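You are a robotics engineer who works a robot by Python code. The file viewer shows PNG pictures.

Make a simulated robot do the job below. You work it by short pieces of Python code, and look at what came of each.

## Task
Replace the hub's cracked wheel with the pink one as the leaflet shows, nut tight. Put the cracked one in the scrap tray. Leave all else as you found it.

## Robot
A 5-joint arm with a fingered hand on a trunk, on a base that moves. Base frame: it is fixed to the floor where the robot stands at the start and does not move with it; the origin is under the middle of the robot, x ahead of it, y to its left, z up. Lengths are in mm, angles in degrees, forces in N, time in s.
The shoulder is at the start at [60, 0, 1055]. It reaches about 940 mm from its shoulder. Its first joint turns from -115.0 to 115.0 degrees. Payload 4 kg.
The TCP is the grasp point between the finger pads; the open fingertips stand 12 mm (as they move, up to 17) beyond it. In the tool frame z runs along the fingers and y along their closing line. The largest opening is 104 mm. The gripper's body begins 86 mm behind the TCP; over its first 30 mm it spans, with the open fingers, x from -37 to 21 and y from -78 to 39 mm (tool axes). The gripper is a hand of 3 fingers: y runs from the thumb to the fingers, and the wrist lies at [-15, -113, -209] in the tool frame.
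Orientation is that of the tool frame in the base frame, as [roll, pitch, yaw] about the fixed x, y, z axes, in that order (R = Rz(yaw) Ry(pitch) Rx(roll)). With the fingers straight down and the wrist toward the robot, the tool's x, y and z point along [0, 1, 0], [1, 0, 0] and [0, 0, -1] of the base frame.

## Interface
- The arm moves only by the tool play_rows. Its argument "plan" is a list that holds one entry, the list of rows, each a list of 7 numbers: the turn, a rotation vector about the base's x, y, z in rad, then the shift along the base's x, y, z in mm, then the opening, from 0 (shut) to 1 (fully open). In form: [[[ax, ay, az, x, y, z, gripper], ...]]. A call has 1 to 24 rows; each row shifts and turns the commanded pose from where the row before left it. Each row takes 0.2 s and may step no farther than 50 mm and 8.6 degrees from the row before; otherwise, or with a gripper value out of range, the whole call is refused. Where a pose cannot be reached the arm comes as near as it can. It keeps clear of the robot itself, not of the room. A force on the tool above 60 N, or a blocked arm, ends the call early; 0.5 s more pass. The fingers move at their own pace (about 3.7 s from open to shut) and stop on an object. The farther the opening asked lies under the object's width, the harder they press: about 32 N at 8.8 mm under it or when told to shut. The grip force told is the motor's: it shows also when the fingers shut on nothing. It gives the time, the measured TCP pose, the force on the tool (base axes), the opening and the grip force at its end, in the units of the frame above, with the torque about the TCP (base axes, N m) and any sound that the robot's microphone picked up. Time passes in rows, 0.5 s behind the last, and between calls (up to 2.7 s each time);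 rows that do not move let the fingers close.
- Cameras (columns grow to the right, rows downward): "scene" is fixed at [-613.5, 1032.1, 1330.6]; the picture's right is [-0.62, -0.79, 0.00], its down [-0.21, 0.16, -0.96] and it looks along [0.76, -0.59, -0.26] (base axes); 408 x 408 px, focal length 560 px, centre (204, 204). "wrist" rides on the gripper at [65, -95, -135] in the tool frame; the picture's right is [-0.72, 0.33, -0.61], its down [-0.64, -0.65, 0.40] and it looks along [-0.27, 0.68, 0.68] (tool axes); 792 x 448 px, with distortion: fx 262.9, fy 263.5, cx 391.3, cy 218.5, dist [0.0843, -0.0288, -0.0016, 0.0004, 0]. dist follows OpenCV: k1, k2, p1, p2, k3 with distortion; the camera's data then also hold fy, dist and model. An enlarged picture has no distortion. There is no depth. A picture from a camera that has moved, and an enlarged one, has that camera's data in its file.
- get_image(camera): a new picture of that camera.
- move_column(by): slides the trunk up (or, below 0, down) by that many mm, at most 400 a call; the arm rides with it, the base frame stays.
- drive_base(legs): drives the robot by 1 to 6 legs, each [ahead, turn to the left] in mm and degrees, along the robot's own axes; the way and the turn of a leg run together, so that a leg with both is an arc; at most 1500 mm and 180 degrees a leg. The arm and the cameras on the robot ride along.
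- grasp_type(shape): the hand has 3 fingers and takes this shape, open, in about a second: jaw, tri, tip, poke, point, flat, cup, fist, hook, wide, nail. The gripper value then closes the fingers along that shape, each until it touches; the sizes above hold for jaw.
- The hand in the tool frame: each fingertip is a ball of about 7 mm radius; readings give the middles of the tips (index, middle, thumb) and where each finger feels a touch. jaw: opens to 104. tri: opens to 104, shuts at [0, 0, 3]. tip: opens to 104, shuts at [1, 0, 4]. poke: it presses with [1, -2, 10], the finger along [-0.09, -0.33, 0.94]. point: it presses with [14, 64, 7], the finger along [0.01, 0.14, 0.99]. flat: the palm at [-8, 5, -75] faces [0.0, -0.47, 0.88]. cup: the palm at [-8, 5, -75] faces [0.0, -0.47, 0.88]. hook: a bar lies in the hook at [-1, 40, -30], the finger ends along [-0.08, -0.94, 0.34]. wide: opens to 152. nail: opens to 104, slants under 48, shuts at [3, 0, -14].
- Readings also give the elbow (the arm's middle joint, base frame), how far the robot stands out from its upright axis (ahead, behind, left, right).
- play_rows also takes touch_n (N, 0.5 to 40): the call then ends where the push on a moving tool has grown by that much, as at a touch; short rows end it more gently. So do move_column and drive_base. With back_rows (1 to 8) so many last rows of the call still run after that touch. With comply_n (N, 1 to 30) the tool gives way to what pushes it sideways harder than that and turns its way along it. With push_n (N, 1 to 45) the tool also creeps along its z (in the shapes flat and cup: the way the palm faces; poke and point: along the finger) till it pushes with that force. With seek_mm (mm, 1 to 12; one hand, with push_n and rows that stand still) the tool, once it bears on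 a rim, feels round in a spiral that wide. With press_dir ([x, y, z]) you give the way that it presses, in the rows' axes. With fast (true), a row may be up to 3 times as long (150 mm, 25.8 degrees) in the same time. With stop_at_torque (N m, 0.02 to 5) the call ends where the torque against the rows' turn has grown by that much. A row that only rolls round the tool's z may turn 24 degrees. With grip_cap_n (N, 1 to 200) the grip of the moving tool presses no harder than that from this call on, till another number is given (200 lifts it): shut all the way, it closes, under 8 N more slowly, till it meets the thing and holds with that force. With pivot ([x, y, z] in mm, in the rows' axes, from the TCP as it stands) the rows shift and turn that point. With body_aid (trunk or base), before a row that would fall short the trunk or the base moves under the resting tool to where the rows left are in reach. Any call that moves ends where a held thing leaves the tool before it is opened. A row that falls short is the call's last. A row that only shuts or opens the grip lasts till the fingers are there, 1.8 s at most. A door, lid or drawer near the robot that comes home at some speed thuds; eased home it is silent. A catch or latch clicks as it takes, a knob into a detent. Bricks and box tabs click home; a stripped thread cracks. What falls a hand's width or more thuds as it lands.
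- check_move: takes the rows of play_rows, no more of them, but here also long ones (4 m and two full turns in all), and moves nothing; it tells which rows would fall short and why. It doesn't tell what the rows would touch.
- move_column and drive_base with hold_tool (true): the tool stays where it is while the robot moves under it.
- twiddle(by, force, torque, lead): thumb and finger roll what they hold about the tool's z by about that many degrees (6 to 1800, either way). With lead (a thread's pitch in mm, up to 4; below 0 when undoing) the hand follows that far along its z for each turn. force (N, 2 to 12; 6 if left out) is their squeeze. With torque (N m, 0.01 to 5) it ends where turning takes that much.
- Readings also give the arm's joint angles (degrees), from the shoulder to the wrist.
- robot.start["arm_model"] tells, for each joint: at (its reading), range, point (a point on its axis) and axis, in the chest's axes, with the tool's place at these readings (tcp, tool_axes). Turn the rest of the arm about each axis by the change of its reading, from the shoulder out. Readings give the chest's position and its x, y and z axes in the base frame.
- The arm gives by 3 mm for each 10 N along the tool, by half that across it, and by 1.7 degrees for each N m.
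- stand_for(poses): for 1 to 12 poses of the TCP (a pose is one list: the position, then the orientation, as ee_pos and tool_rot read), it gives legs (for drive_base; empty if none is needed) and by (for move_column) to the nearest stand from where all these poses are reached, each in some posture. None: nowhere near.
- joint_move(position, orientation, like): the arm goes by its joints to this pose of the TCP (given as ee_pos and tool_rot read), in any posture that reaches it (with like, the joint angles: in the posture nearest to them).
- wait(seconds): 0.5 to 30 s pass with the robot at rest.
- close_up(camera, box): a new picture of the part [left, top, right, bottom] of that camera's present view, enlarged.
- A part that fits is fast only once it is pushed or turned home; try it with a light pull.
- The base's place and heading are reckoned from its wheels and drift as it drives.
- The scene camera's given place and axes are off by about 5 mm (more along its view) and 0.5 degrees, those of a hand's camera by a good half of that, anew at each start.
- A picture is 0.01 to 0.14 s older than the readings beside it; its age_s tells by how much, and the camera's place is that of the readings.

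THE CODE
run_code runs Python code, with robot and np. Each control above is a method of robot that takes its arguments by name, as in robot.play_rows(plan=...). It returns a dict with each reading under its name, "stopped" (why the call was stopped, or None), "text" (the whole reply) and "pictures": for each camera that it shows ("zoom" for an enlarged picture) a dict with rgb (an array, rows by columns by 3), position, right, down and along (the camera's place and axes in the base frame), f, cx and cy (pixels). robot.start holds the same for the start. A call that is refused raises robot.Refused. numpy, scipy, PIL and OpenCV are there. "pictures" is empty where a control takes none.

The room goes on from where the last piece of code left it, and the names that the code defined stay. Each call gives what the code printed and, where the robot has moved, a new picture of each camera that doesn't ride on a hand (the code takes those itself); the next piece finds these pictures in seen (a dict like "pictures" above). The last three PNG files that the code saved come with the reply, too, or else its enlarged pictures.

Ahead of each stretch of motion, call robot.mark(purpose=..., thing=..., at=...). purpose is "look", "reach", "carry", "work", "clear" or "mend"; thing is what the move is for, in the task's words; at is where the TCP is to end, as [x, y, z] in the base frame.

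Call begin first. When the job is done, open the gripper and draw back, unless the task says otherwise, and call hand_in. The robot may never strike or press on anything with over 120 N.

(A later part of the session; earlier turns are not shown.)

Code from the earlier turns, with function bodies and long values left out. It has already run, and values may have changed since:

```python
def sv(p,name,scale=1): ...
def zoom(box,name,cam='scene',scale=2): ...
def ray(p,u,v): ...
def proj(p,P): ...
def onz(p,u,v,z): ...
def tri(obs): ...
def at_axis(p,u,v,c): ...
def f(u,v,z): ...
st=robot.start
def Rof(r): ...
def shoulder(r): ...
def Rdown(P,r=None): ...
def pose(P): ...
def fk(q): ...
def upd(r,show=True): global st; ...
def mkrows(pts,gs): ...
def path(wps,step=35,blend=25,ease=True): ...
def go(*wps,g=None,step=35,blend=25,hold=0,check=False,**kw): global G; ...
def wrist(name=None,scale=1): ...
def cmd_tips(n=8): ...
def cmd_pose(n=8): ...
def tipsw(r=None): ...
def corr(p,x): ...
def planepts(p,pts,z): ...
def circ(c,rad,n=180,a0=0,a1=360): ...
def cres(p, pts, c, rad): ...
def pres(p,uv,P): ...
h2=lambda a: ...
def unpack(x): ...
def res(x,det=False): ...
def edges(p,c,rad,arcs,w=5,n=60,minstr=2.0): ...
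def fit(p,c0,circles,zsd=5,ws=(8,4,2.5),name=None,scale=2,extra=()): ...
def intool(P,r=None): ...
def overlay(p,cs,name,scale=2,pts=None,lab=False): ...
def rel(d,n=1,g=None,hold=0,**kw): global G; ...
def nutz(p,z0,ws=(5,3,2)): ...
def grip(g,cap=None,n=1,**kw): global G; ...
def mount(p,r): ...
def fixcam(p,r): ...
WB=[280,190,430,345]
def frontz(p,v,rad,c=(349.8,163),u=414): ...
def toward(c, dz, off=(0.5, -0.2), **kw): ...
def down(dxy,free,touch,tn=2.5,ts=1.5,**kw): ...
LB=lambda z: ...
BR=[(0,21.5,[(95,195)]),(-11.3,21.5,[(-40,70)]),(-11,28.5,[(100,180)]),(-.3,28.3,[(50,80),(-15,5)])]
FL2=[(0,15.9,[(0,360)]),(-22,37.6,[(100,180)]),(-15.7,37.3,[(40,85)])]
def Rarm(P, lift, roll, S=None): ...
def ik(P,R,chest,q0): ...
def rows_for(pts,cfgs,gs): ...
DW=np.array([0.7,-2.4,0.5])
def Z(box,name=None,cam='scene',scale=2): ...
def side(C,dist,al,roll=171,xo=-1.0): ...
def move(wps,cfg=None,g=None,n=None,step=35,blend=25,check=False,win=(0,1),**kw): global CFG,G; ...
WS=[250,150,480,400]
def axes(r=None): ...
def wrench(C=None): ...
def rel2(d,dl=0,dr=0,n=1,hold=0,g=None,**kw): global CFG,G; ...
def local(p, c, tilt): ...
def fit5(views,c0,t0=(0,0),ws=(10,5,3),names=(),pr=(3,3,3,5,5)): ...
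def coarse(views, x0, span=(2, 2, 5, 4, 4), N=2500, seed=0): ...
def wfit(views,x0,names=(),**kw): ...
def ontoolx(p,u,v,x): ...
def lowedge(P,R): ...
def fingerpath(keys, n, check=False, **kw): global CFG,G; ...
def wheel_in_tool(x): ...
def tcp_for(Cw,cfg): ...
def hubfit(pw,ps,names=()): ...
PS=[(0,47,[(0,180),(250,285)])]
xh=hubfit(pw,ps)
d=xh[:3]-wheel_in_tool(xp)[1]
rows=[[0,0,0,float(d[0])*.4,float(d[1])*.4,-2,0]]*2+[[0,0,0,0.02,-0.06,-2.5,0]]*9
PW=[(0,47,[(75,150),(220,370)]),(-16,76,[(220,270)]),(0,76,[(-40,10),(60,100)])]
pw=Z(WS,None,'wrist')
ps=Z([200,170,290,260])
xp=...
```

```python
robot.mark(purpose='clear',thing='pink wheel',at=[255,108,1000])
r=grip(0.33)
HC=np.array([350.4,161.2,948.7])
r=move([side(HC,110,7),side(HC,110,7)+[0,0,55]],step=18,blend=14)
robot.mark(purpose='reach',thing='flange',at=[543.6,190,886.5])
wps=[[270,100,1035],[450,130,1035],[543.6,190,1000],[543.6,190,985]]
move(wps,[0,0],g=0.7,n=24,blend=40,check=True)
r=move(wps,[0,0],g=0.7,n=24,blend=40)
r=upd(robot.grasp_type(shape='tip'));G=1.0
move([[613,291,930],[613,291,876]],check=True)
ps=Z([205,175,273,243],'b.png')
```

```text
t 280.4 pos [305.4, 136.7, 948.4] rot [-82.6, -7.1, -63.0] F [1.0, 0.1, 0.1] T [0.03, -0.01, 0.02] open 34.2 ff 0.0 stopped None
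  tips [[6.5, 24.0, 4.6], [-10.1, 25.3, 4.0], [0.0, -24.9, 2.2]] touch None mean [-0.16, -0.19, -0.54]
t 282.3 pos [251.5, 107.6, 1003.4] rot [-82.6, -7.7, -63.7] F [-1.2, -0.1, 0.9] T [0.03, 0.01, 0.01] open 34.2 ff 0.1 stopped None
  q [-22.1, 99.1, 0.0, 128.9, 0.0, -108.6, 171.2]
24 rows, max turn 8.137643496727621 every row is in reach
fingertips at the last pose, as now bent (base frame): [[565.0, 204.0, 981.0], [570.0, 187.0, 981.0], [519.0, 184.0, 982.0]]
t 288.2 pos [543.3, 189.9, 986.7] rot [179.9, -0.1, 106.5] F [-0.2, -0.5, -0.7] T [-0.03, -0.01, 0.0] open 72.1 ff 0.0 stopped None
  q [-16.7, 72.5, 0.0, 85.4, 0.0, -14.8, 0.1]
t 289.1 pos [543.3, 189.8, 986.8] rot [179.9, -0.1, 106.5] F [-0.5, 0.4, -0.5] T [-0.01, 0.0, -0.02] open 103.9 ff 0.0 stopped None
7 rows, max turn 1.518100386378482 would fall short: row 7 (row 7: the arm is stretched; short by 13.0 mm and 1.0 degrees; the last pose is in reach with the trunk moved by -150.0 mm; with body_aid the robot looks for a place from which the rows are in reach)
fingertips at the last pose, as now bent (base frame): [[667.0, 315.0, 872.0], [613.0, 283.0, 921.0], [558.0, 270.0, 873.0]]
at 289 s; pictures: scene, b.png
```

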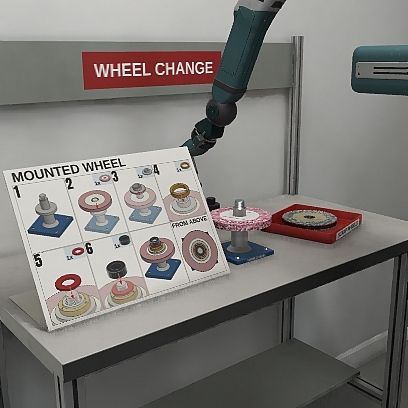

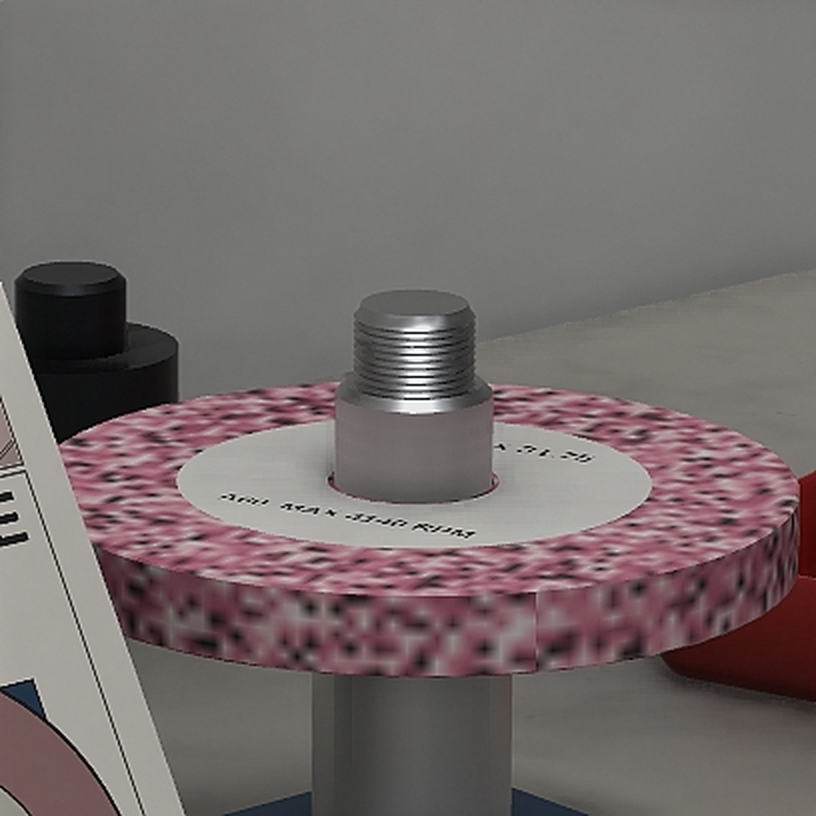

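```python
r=upd(robot.move_column(by=-65))
r=go([543.6,189.8,902],g=0.47,step=4,hold=3)
p=Z(WB,None,'wrist'); c=fit(p,[543.6,190,888.5],FL2,zsd=.5,name='a.png',ws=(14,6,2.5));print(st['fingertips'])
```

```text
t 290.4 pos [543.5, 191.1, 922.7] rot [179.9, -0.1, 106.5] F [0.6, -0.2, 0.1] T [0.01, -0.01, 0.0] open 103.6 ff 0.1 stopped None
t 292.5 pos [543.0, 190.4, 900.8] rot [179.9, -0.1, 106.5] F [0.4, -0.2, 0.0] T [-0.03, 0.0, -0.01] open 48.3 ff 0.0 stopped None
fit [543.76 190.24 888.53] tool [-0.39  0.66 12.27] med [(59, -0.03, 0.04), (5, 0.2, 0.26), (1, 0.48, 0.48)]
[[0.4, 31.7, 4.0], [-8.9, -3.9, -47.1], [-0.1, -32.4, 3.0]]
at 293 s; pictures: scene, a.png
```

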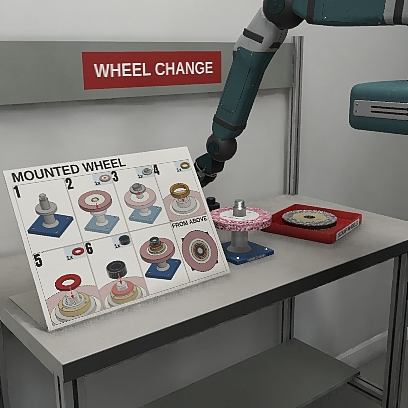

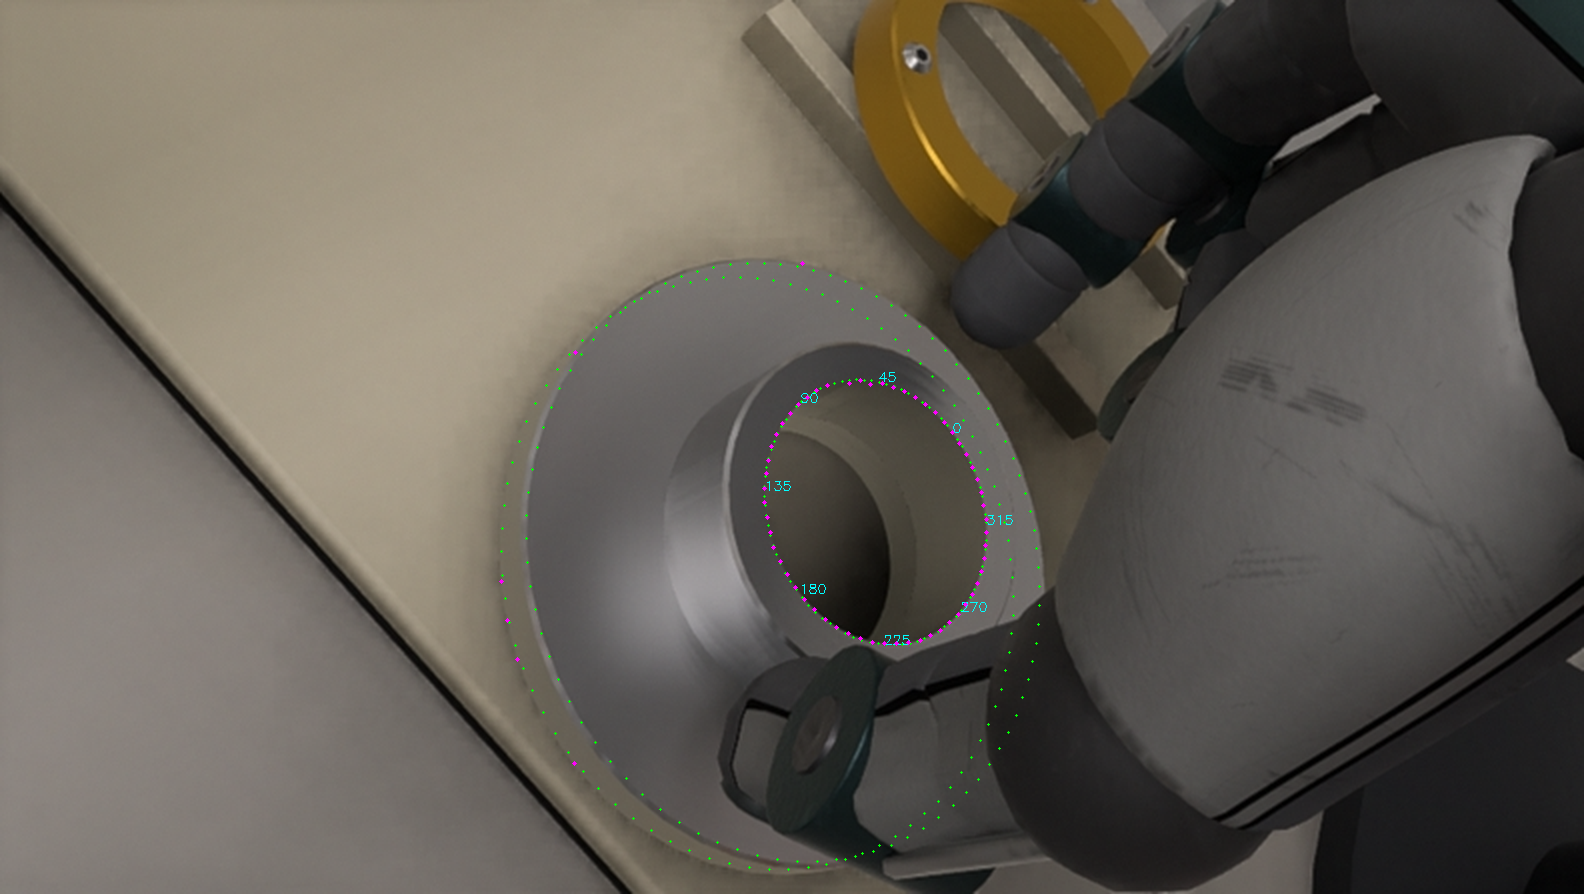

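```python
r=toward(c,-14.3,off=(0.5,-0.4),n=2)
robot.mark(purpose='carry',thing='flange',at=[350.4,161.2,977.5])
r=grip(0,16,2)
P=np.array(st['ee_pos'])
r=go(P+[0,0,60],[470,160,1028],[350.6,161.2,1028],[350.6,161.2,1020],step=26,blend=30)
def hubw(p,name=None): return fit(p,[350.5,161.3,956.8],[(0,47,[(70,195)])],zsd=.1,ws=(14,6,2.5),name=name,extra=[(0,76)])
p=Z(WB,None,'wrist'); c=fit(p,np.array(st['ee_pos'])+[0,0,2],FL2,zsd=.3,name='a.png',ws=(10,5,2.5)); h=hubw(p,'c.png')
ps=Z([205,165,273,233],'b.png')
```

```text
move [  1.28  -0.53 -14.3 ]
t 293.3 pos [544.4, 189.5, 886.6] rot [179.9, 0.0, 106.3] F [-1.3, 0.4, 0.0] T [0.0, -0.03, 0.04] open 48.3 ff 0.1 stopped None
t 294.8 pos [544.6, 189.4, 886.2] rot [179.9, 0.0, 106.3] F [0.4, -0.1, 0.8] T [0.04, -0.02, 0.0] open 35.3 ff 15.4 stopped None
  tips [[0.1, 24.4, 3.6], [-8.8, -3.7, -52.7], [0.2, -26.1, 3.3]] touch [[-0.3, 19.9, 3.5], None, [1.1, -21.1, 3.5]] mean [0.11, -0.06, 0.07]
t 297.9 pos [349.6, 160.7, 1021.2] rot [179.9, 0.0, 110.3] F [0.9, 0.0, -3.4] T [0.04, 0.01, -0.02] open 34.9 ff 15.6 stopped None
fit [ 348.88  161.7  1023.41] tool [ 1.19 -0.32 -2.21] med [(44, -0.08, 0.08), (13, 0.03, 0.05), (7, 0.23, 0.23)]
fit [351.35 162.85 956.81] tool [ 1.41  2.28 64.4 ] med [(20, -0.01, 0.05)]
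at 298 s; pictures: scene, a.png, c.png, b.png
```

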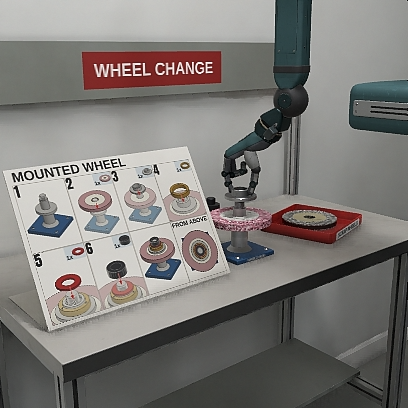

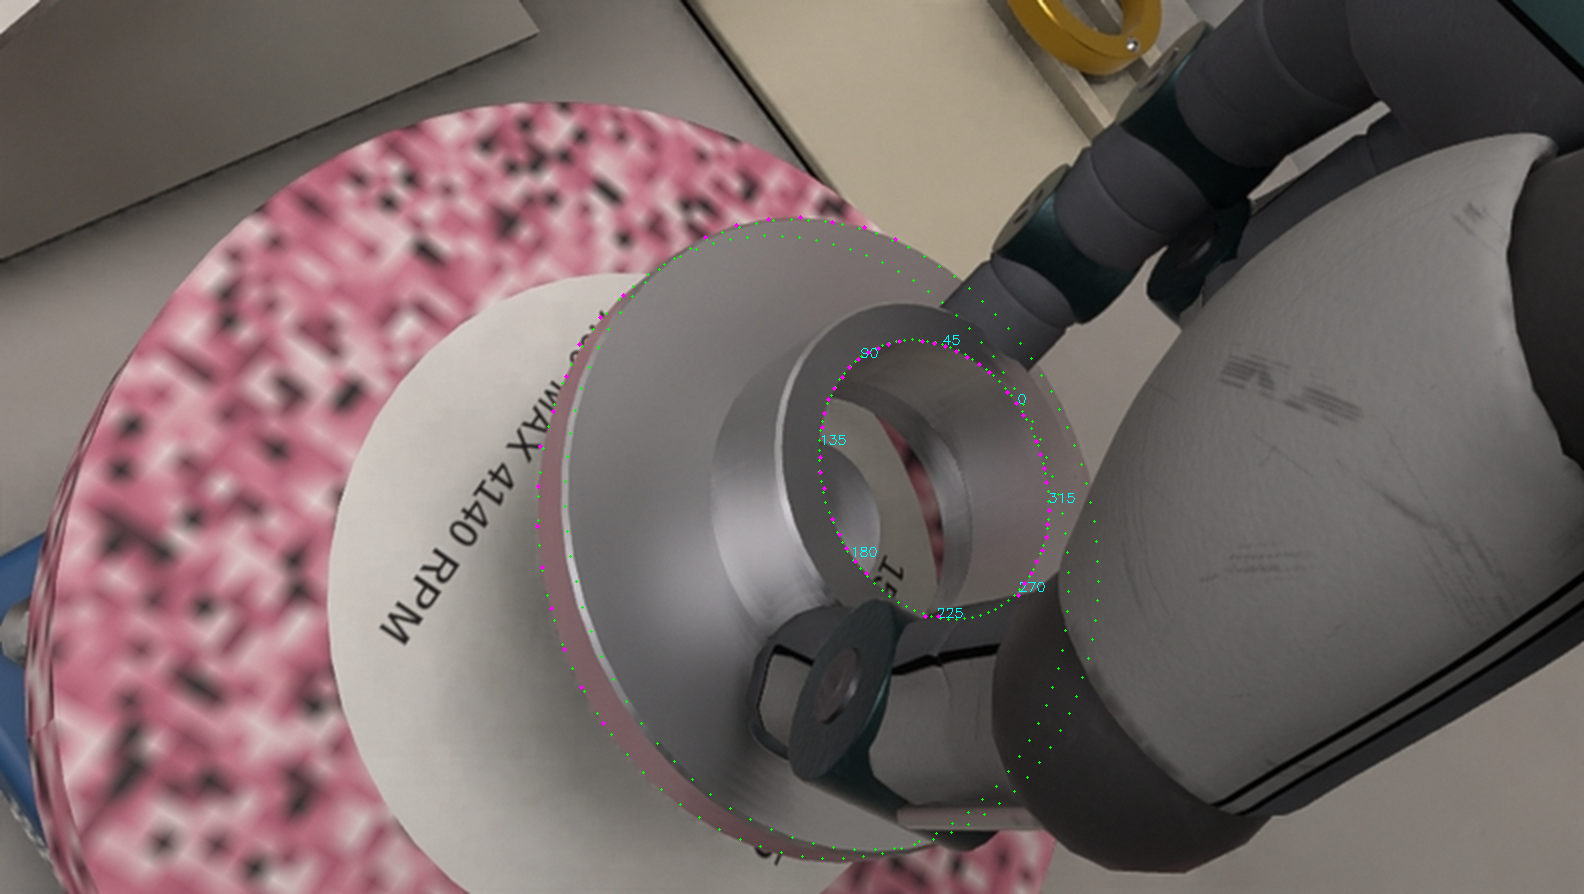

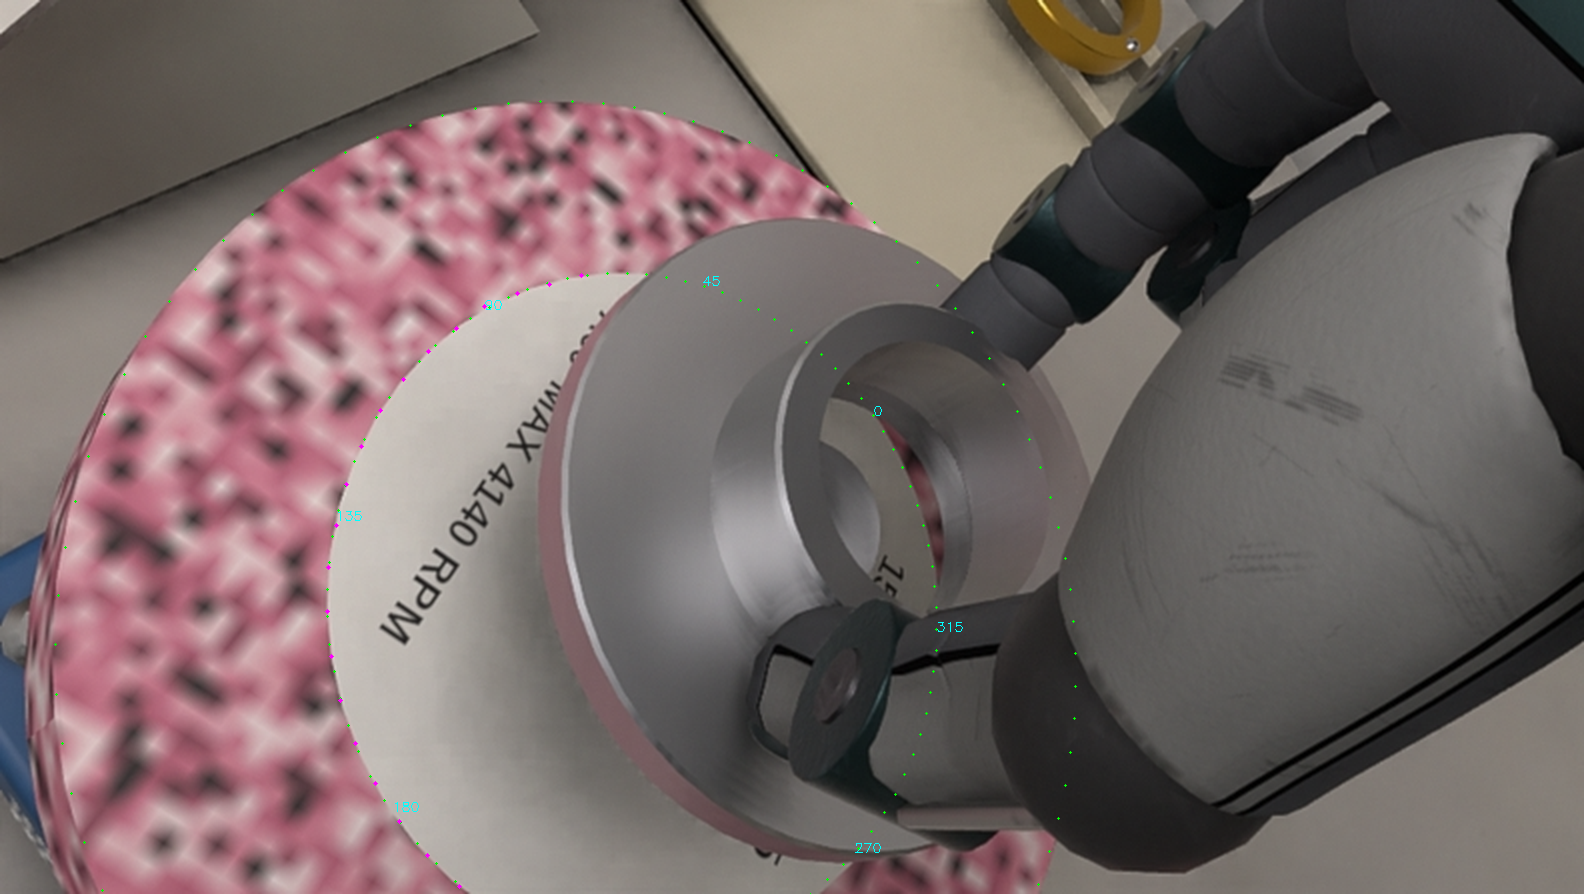

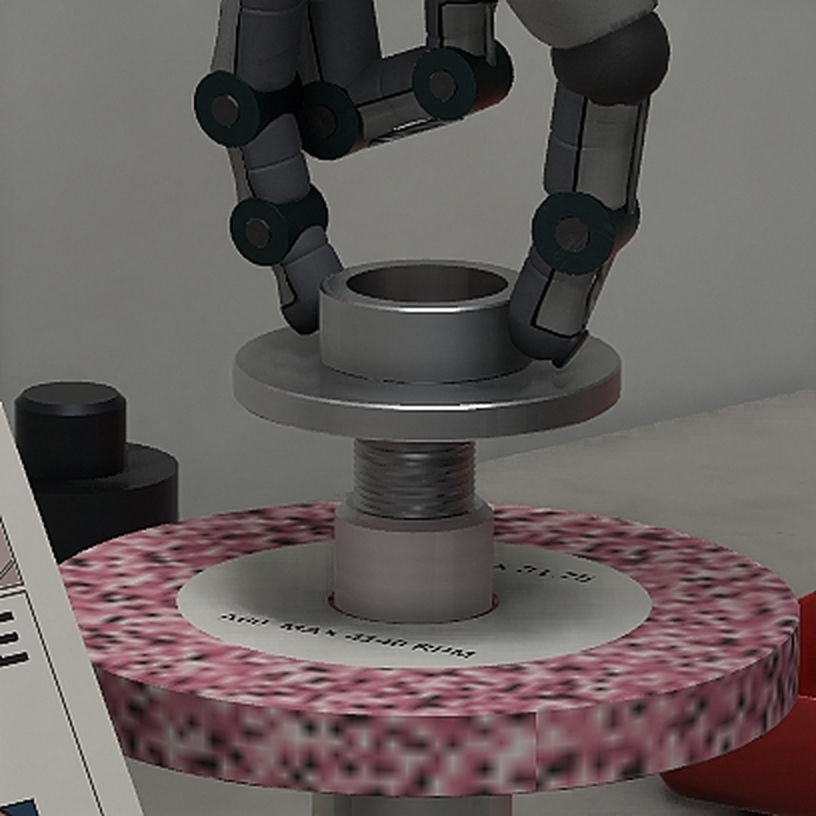

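```python
d=(h-c)[:2]
r=down(d,4,15,tn=4,ts=4)
p=Z(WB,None,'wrist'); c=fit(p,np.array(st['ee_pos'])+[0,0,2],FL2,zsd=.3,ws=(10,5,2.5)); h=hubw(p); d=(h-c)[:2];print(d)
assert not r['stopped'] and np.linalg.norm(d)<3
r=down(d*.7,2,26,tn=8,ts=2.6); print(r.get('sound'))
ps=Z([205,175,273,243],'b.png');p=Z(WB,'a.png','wrist')
```

```text
t 299.3 pos [354.8, 163.9, 1000.0] rot [180.0, -0.1, 110.3] F [0.5, 0.9, -3.3] T [0.02, -0.03, 0.0] open 34.9 ff 16.1 stopped None
fit [ 354.24  164.92 1002.04] tool [ 1.16 -0.17 -2.03] med [(52, -0.14, 0.14), (12, 0.08, 0.08), (7, 0.21, 0.21)]
fit [352.67 163.74 956.8 ] tool [ 0.51 -2.06 43.2 ] med [(19, -0.01, 0.05)]
[-1.57 -1.19]
t 302.3 pos [352.9, 161.0, 977.2] rot [180.0, -0.1, 110.3] F [0.1, -0.3, 0.1] T [-0.04, 0.01, -0.01] open 34.9 ff 15.3 stopped stopped in row 11: the force on the tool changed by as much as was asked; the commanded pose now lies on the row's line, as far along as the tool got
None
at 302 s; pictures: scene, b.png, a.png
```

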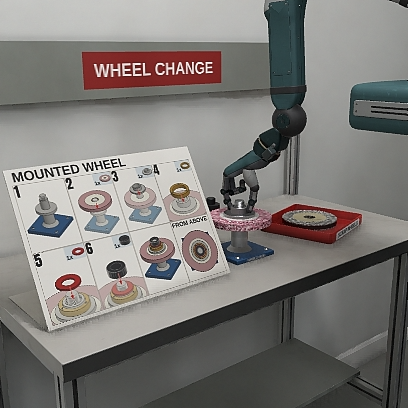

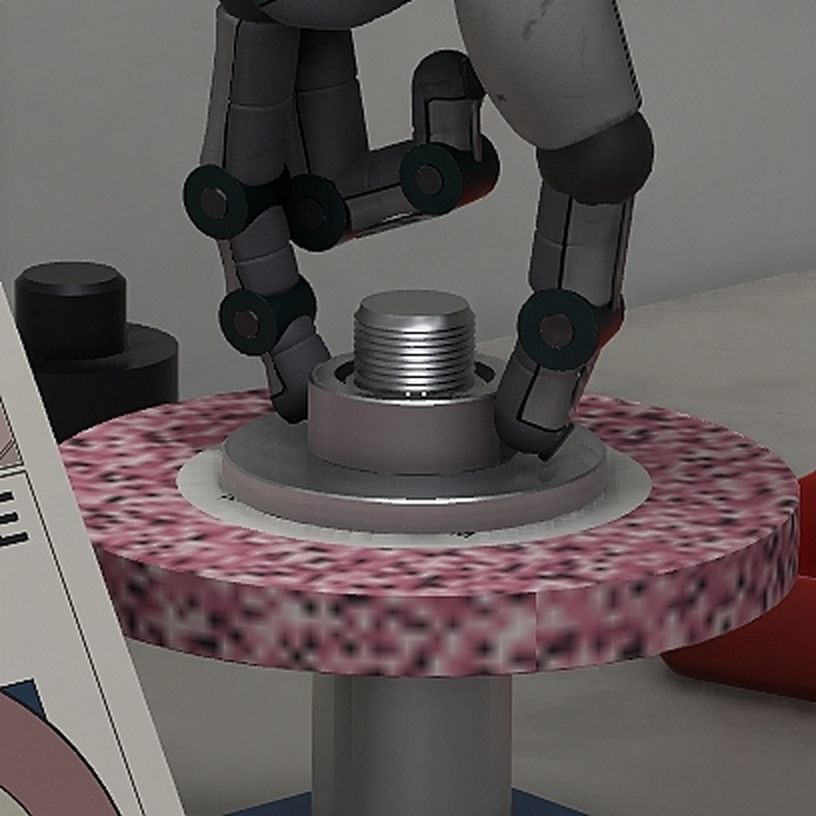

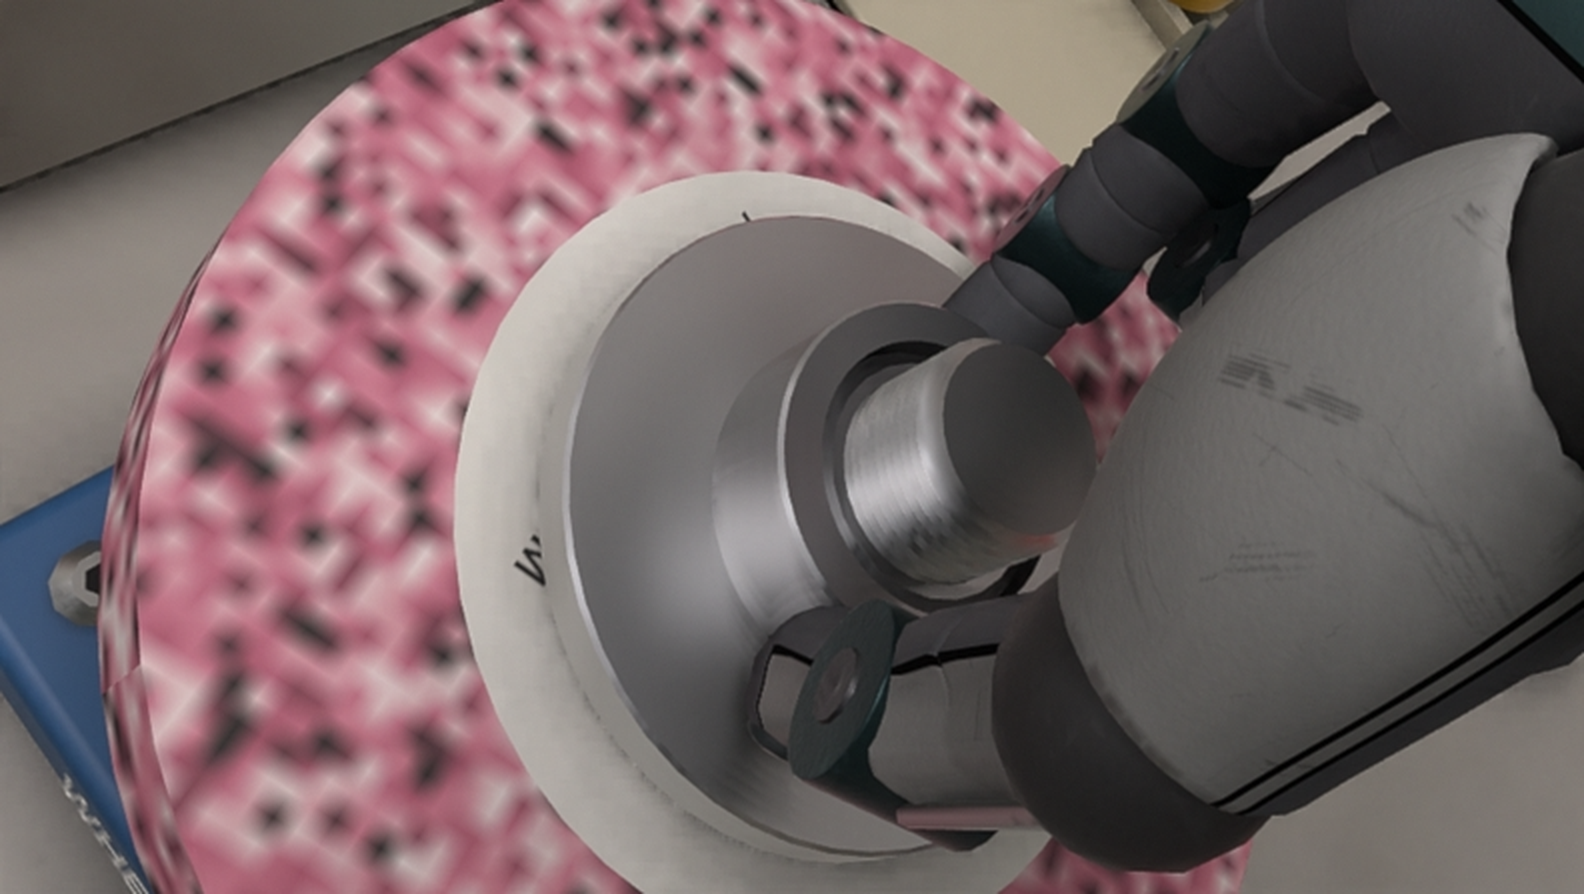

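```python
robot.mark(purpose='clear',thing='flange',at=[352,162,1020])
r=grip(0.66)
robot.mark(purpose='reach',thing='brass ring',at=[615,214,884.5])
r=go([352.5,161.5,1022],[440,155,1022],[615,214,950],[615,214,903],blend=30)
p=Z(WB,None,'wrist'); c=fit(p,[615,214,885.3],BR,zsd=.4,name='a.png',ws=(16,8,4,2.5))
```

```text
t 303.6 pos [352.2, 160.8, 974.2] rot [180.0, -0.1, 110.3] F [0.8, -2.1, -0.7] T [0.01, -0.01, 0.02] open 69.8 ff 0.0 stopped None
  tips [[-0.2, 42.0, 4.8], [-9.4, -3.5, -46.6], [0.7, -42.3, 2.6]] touch None mean [-0.25, -0.18, 0.93]
t 306.6 pos [615.7, 214.8, 905.9] rot [-179.8, 0.1, 106.9] F [0.6, 0.4, 0.0] T [-0.02, 0.01, 0.05] open 70.1 ff 0.2 stopped None
fit [615.56 213.99 885.24] tool [-0.7  -0.3  20.66] med [(3, 0.1, 0.37), (7, -0.1, 0.14), (8, -0.05, 0.28), (1, 0.38, 0.38)]
at 307 s; pictures: scene, a.png
```

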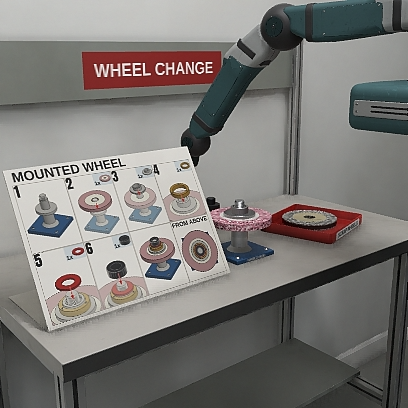

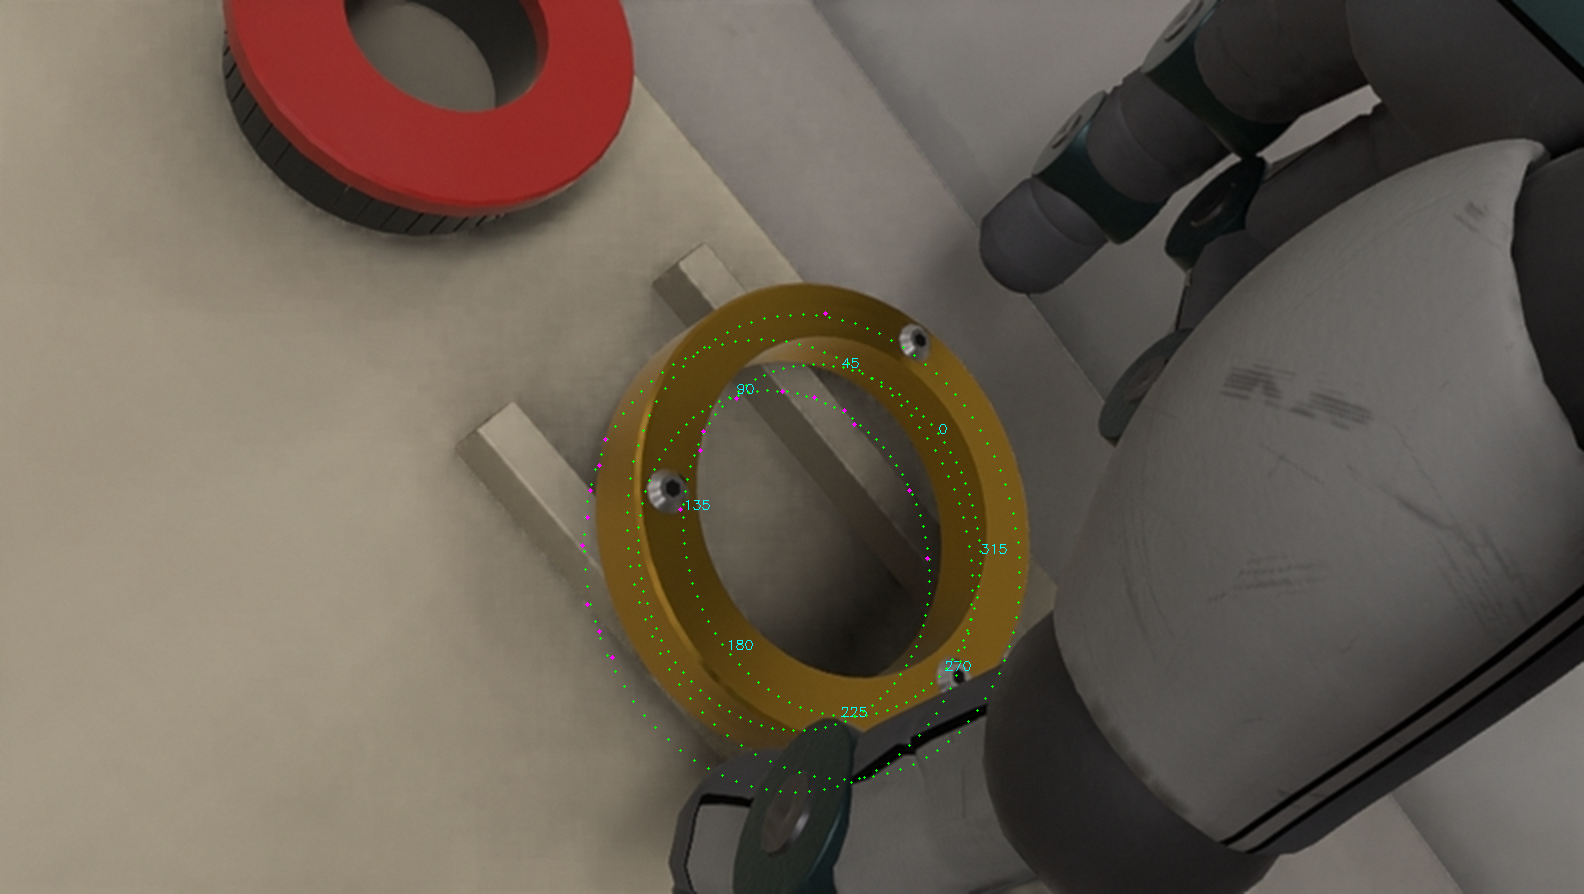

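```python
BR=[(0,21.5,[(95,240)]),(-11.3,21.6,[(-60,70)]),(-11,28.7,[(100,180)]),(-.3,28.3,[(-60,80)])]
c=fit(p,onz(p,842/2,507/2,885.3),BR,zsd=.8,name='a.png',ws=(8,4,2.5))
cw=fit(p,[611.6,291.4,886.3],[(0,12.2,[(190,300)]),(-.3,23.6,[(280,340)])],zsd=.5,ws=(14,6,2.5))
```

```text
fit [619.13 216.25 886.34] tool [ 0.43  3.77 19.54] med [(24, -0.06, 0.06), (21, 0.14, 0.14), (13, 0.07, 0.07), (23, 0.01, 0.11)]
fit [614.32 291.61 886.49] tool [73.93 21.08 19.21] med [(18, -0.01, 0.06), (10, 0.11, 0.11)]
at 307 s; pictures: a.png
```

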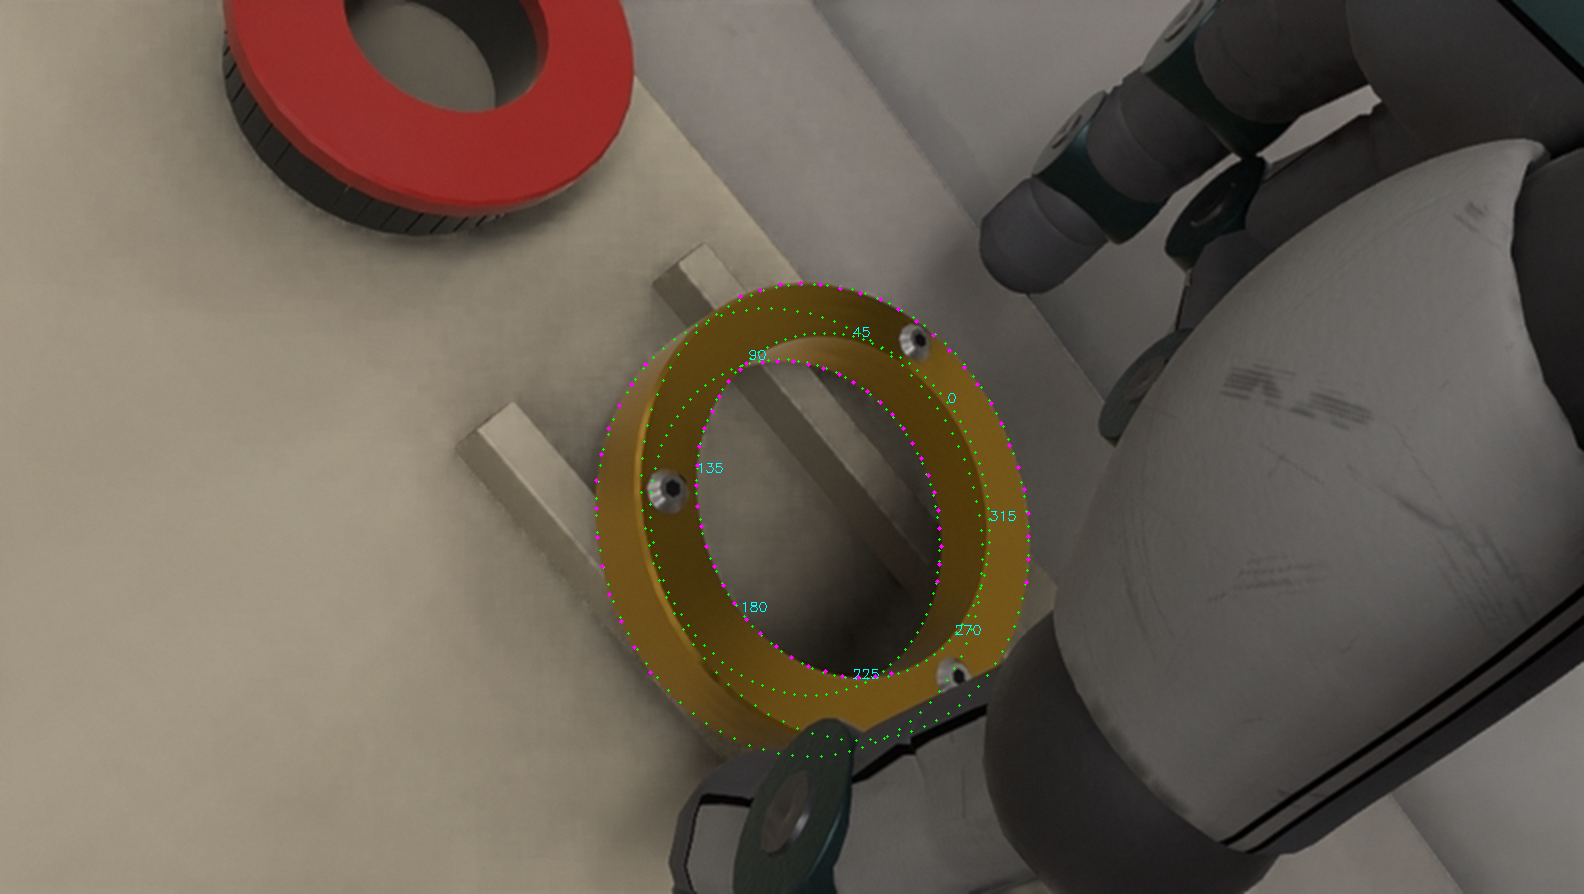

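```python
r=toward(c,-19.8,off=(0.6,-0.5),n=3,g=0.62)
robot.mark(purpose='carry',thing='brass ring',at=[351.5,161.5,975.5])
r=grip(0,12,2)
p=Z(WB,None,'wrist'); BR2=[(0,21.5,[(95,190)]),(-11.3,21.6,[(-40,70)]),(-11,28.7,[(100,175)]),(-.3,28.3,[(45,75),(-20,0)])]
c=fit(p,np.array(st['ee_pos'])+[0,0,.3],BR2,zsd=.8,ws=(12,5,2.5));brass_t=intool(c)
assert -2.5<brass_t[2]<1.8
P=np.array(st['ee_pos'])
r=go(P+[0,0,60],[470,160,1024],[351.5,161.5,1024],[351.5,161.5,997],step=26,blend=22)
p=Z(WB,None,'wrist'); c=fit(p,Rof(st).apply(brass_t)+st['ee_pos'],BR2,zsd=.2,name='a.png',ws=(10,5,2.5)); h=hubw(p);print(h-c)
ps=Z([205,175,273,243],'b.png')
```

```text
move [  4.08   1.02 -19.8 ]
t 307.5 pos [619.5, 214.2, 885.1] rot [-179.7, 0.2, 106.9] F [0.6, 0.2, 0.2] T [0.01, 0.01, -0.01] open 64.8 ff 0.0 stopped None
t 309.2 pos [619.7, 214.2, 885.3] rot [-179.8, 0.2, 106.9] F [-0.5, -0.2, -0.2] T [-0.02, 0.01, 0.02] open 50.1 ff 11.5 stopped None
  tips [[0.0, 30.8, 3.8], [-8.9, -2.4, -55.6], [0.0, -34.9, 3.1]] touch [[0.2, 26.9, 3.7], None, [0.2, -29.7, 3.1]] mean [0.05, 0.17, -0.16]
fit [617.99 215.5  886.68] tool [ 1.73 -1.26 -1.38] med [(15, -0.04, 0.05), (18, 0.07, 0.14), (12, 0.09, 0.09), (8, -0.11, 0.14)]
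t 312.8 pos [350.8, 162.9, 998.0] rot [179.8, 0.1, 110.6] F [-0.2, -0.7, -1.0] T [-0.03, 0.01, -0.01] open 49.7 ff 12.3 stopped None
fit [348.79 164.08 999.51] tool [ 1.81 -1.46 -1.52] med [(15, 0.08, 0.12), (18, 0.21, 0.21), (12, 0.08, 0.08), (8, -0.12, 0.14)]
fit [351.76 163.43 956.8 ] tool [ 0.23  0.94 41.2 ] med [(20, 0.01, 0.04)]
[  2.97  -0.66 -42.71]
at 313 s; pictures: scene, a.png, b.png
```

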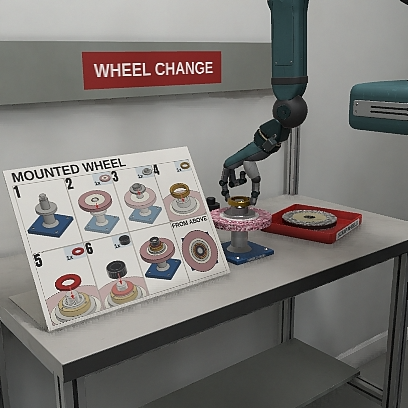

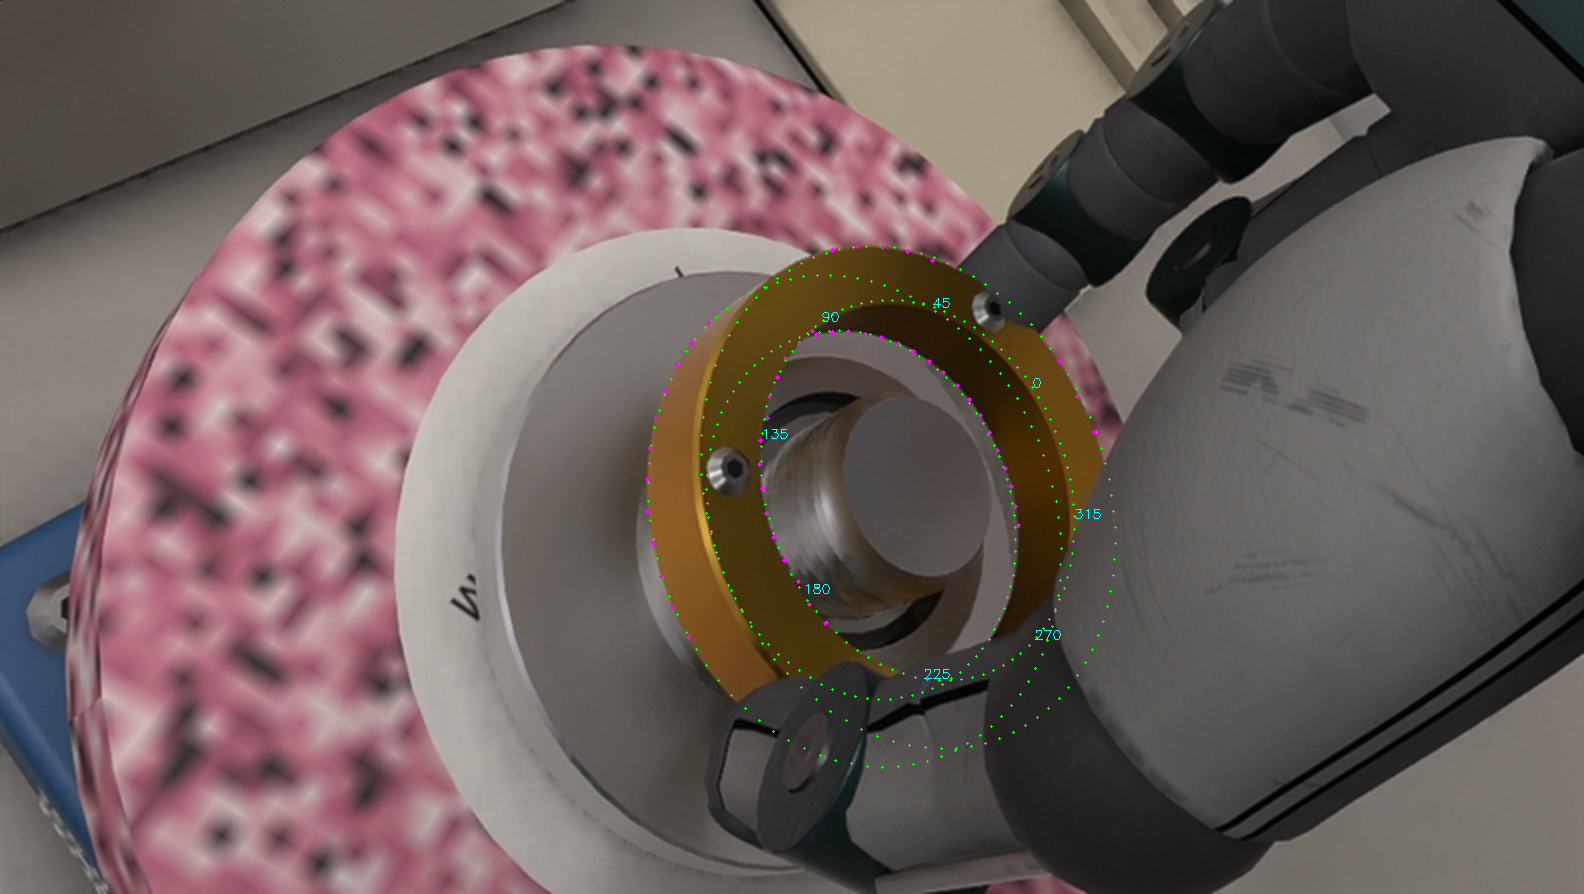

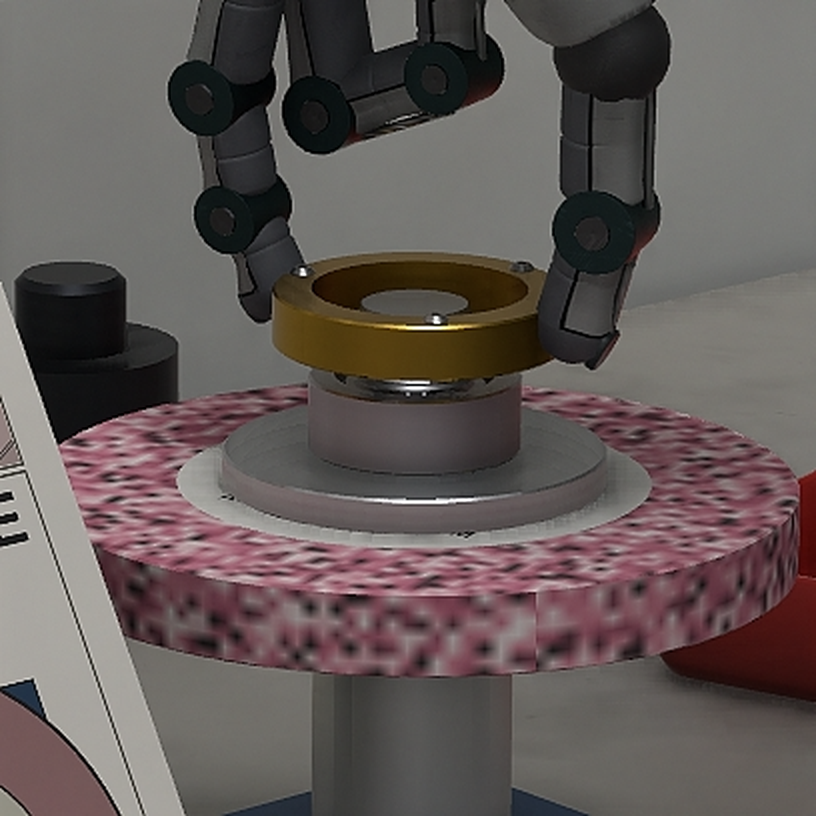

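```python
HS=np.array([349.78,162.97])+DW[:2]
def reg(p,circles,zsd=1.0):
    h=fit(p,[*hubw(p)[:2],956.8],circles,zsd=zsd,ws=(6,3,2.5)); q=dict(p);q['position']=p['position']+np.r_[HS,956.8]-h;return q
LBL=(0,47,[(70,195)]);RIM=(0,76,[(25,100)])
q=reg(p,[LBL,RIM,(36.6,10.4,[(120,260)]),(22.65,15.9,[(60,110),(220,270)])])
BS=[(0,21.5,[(0,360)]),(-11,28.7,[(60,170)]),(-.3,28.3,[(-90,10)])]
x=fit5([(q,BR2,1),(ps,BS,.6)],np.r_[HS-[1,.5],997],(0,0),ws=(8,4,2.5),names=('a.png','b.png'));print(HS-x[:2])
```

```text
fit [351.76 163.43 956.8 ] tool [ 0.23  0.94 41.2 ] med [(20, 0.01, 0.04)]
fit [351.66 163.32 957.17] tool [ 0.16  0.81 40.83] med [(19, 0.08, 0.08), (11, -0.26, 0.26), (20, -0.17, 0.18), (13, -0.05, 0.05)]
wheel top centre [348.85 161.16 997.2 ] pitch up, roll [1.06 0.34] tool [-0.94 -2.44  0.8 ] med 0.13
[ 1.63 -0.59]
at 313 s; pictures: a.png, b.png
```

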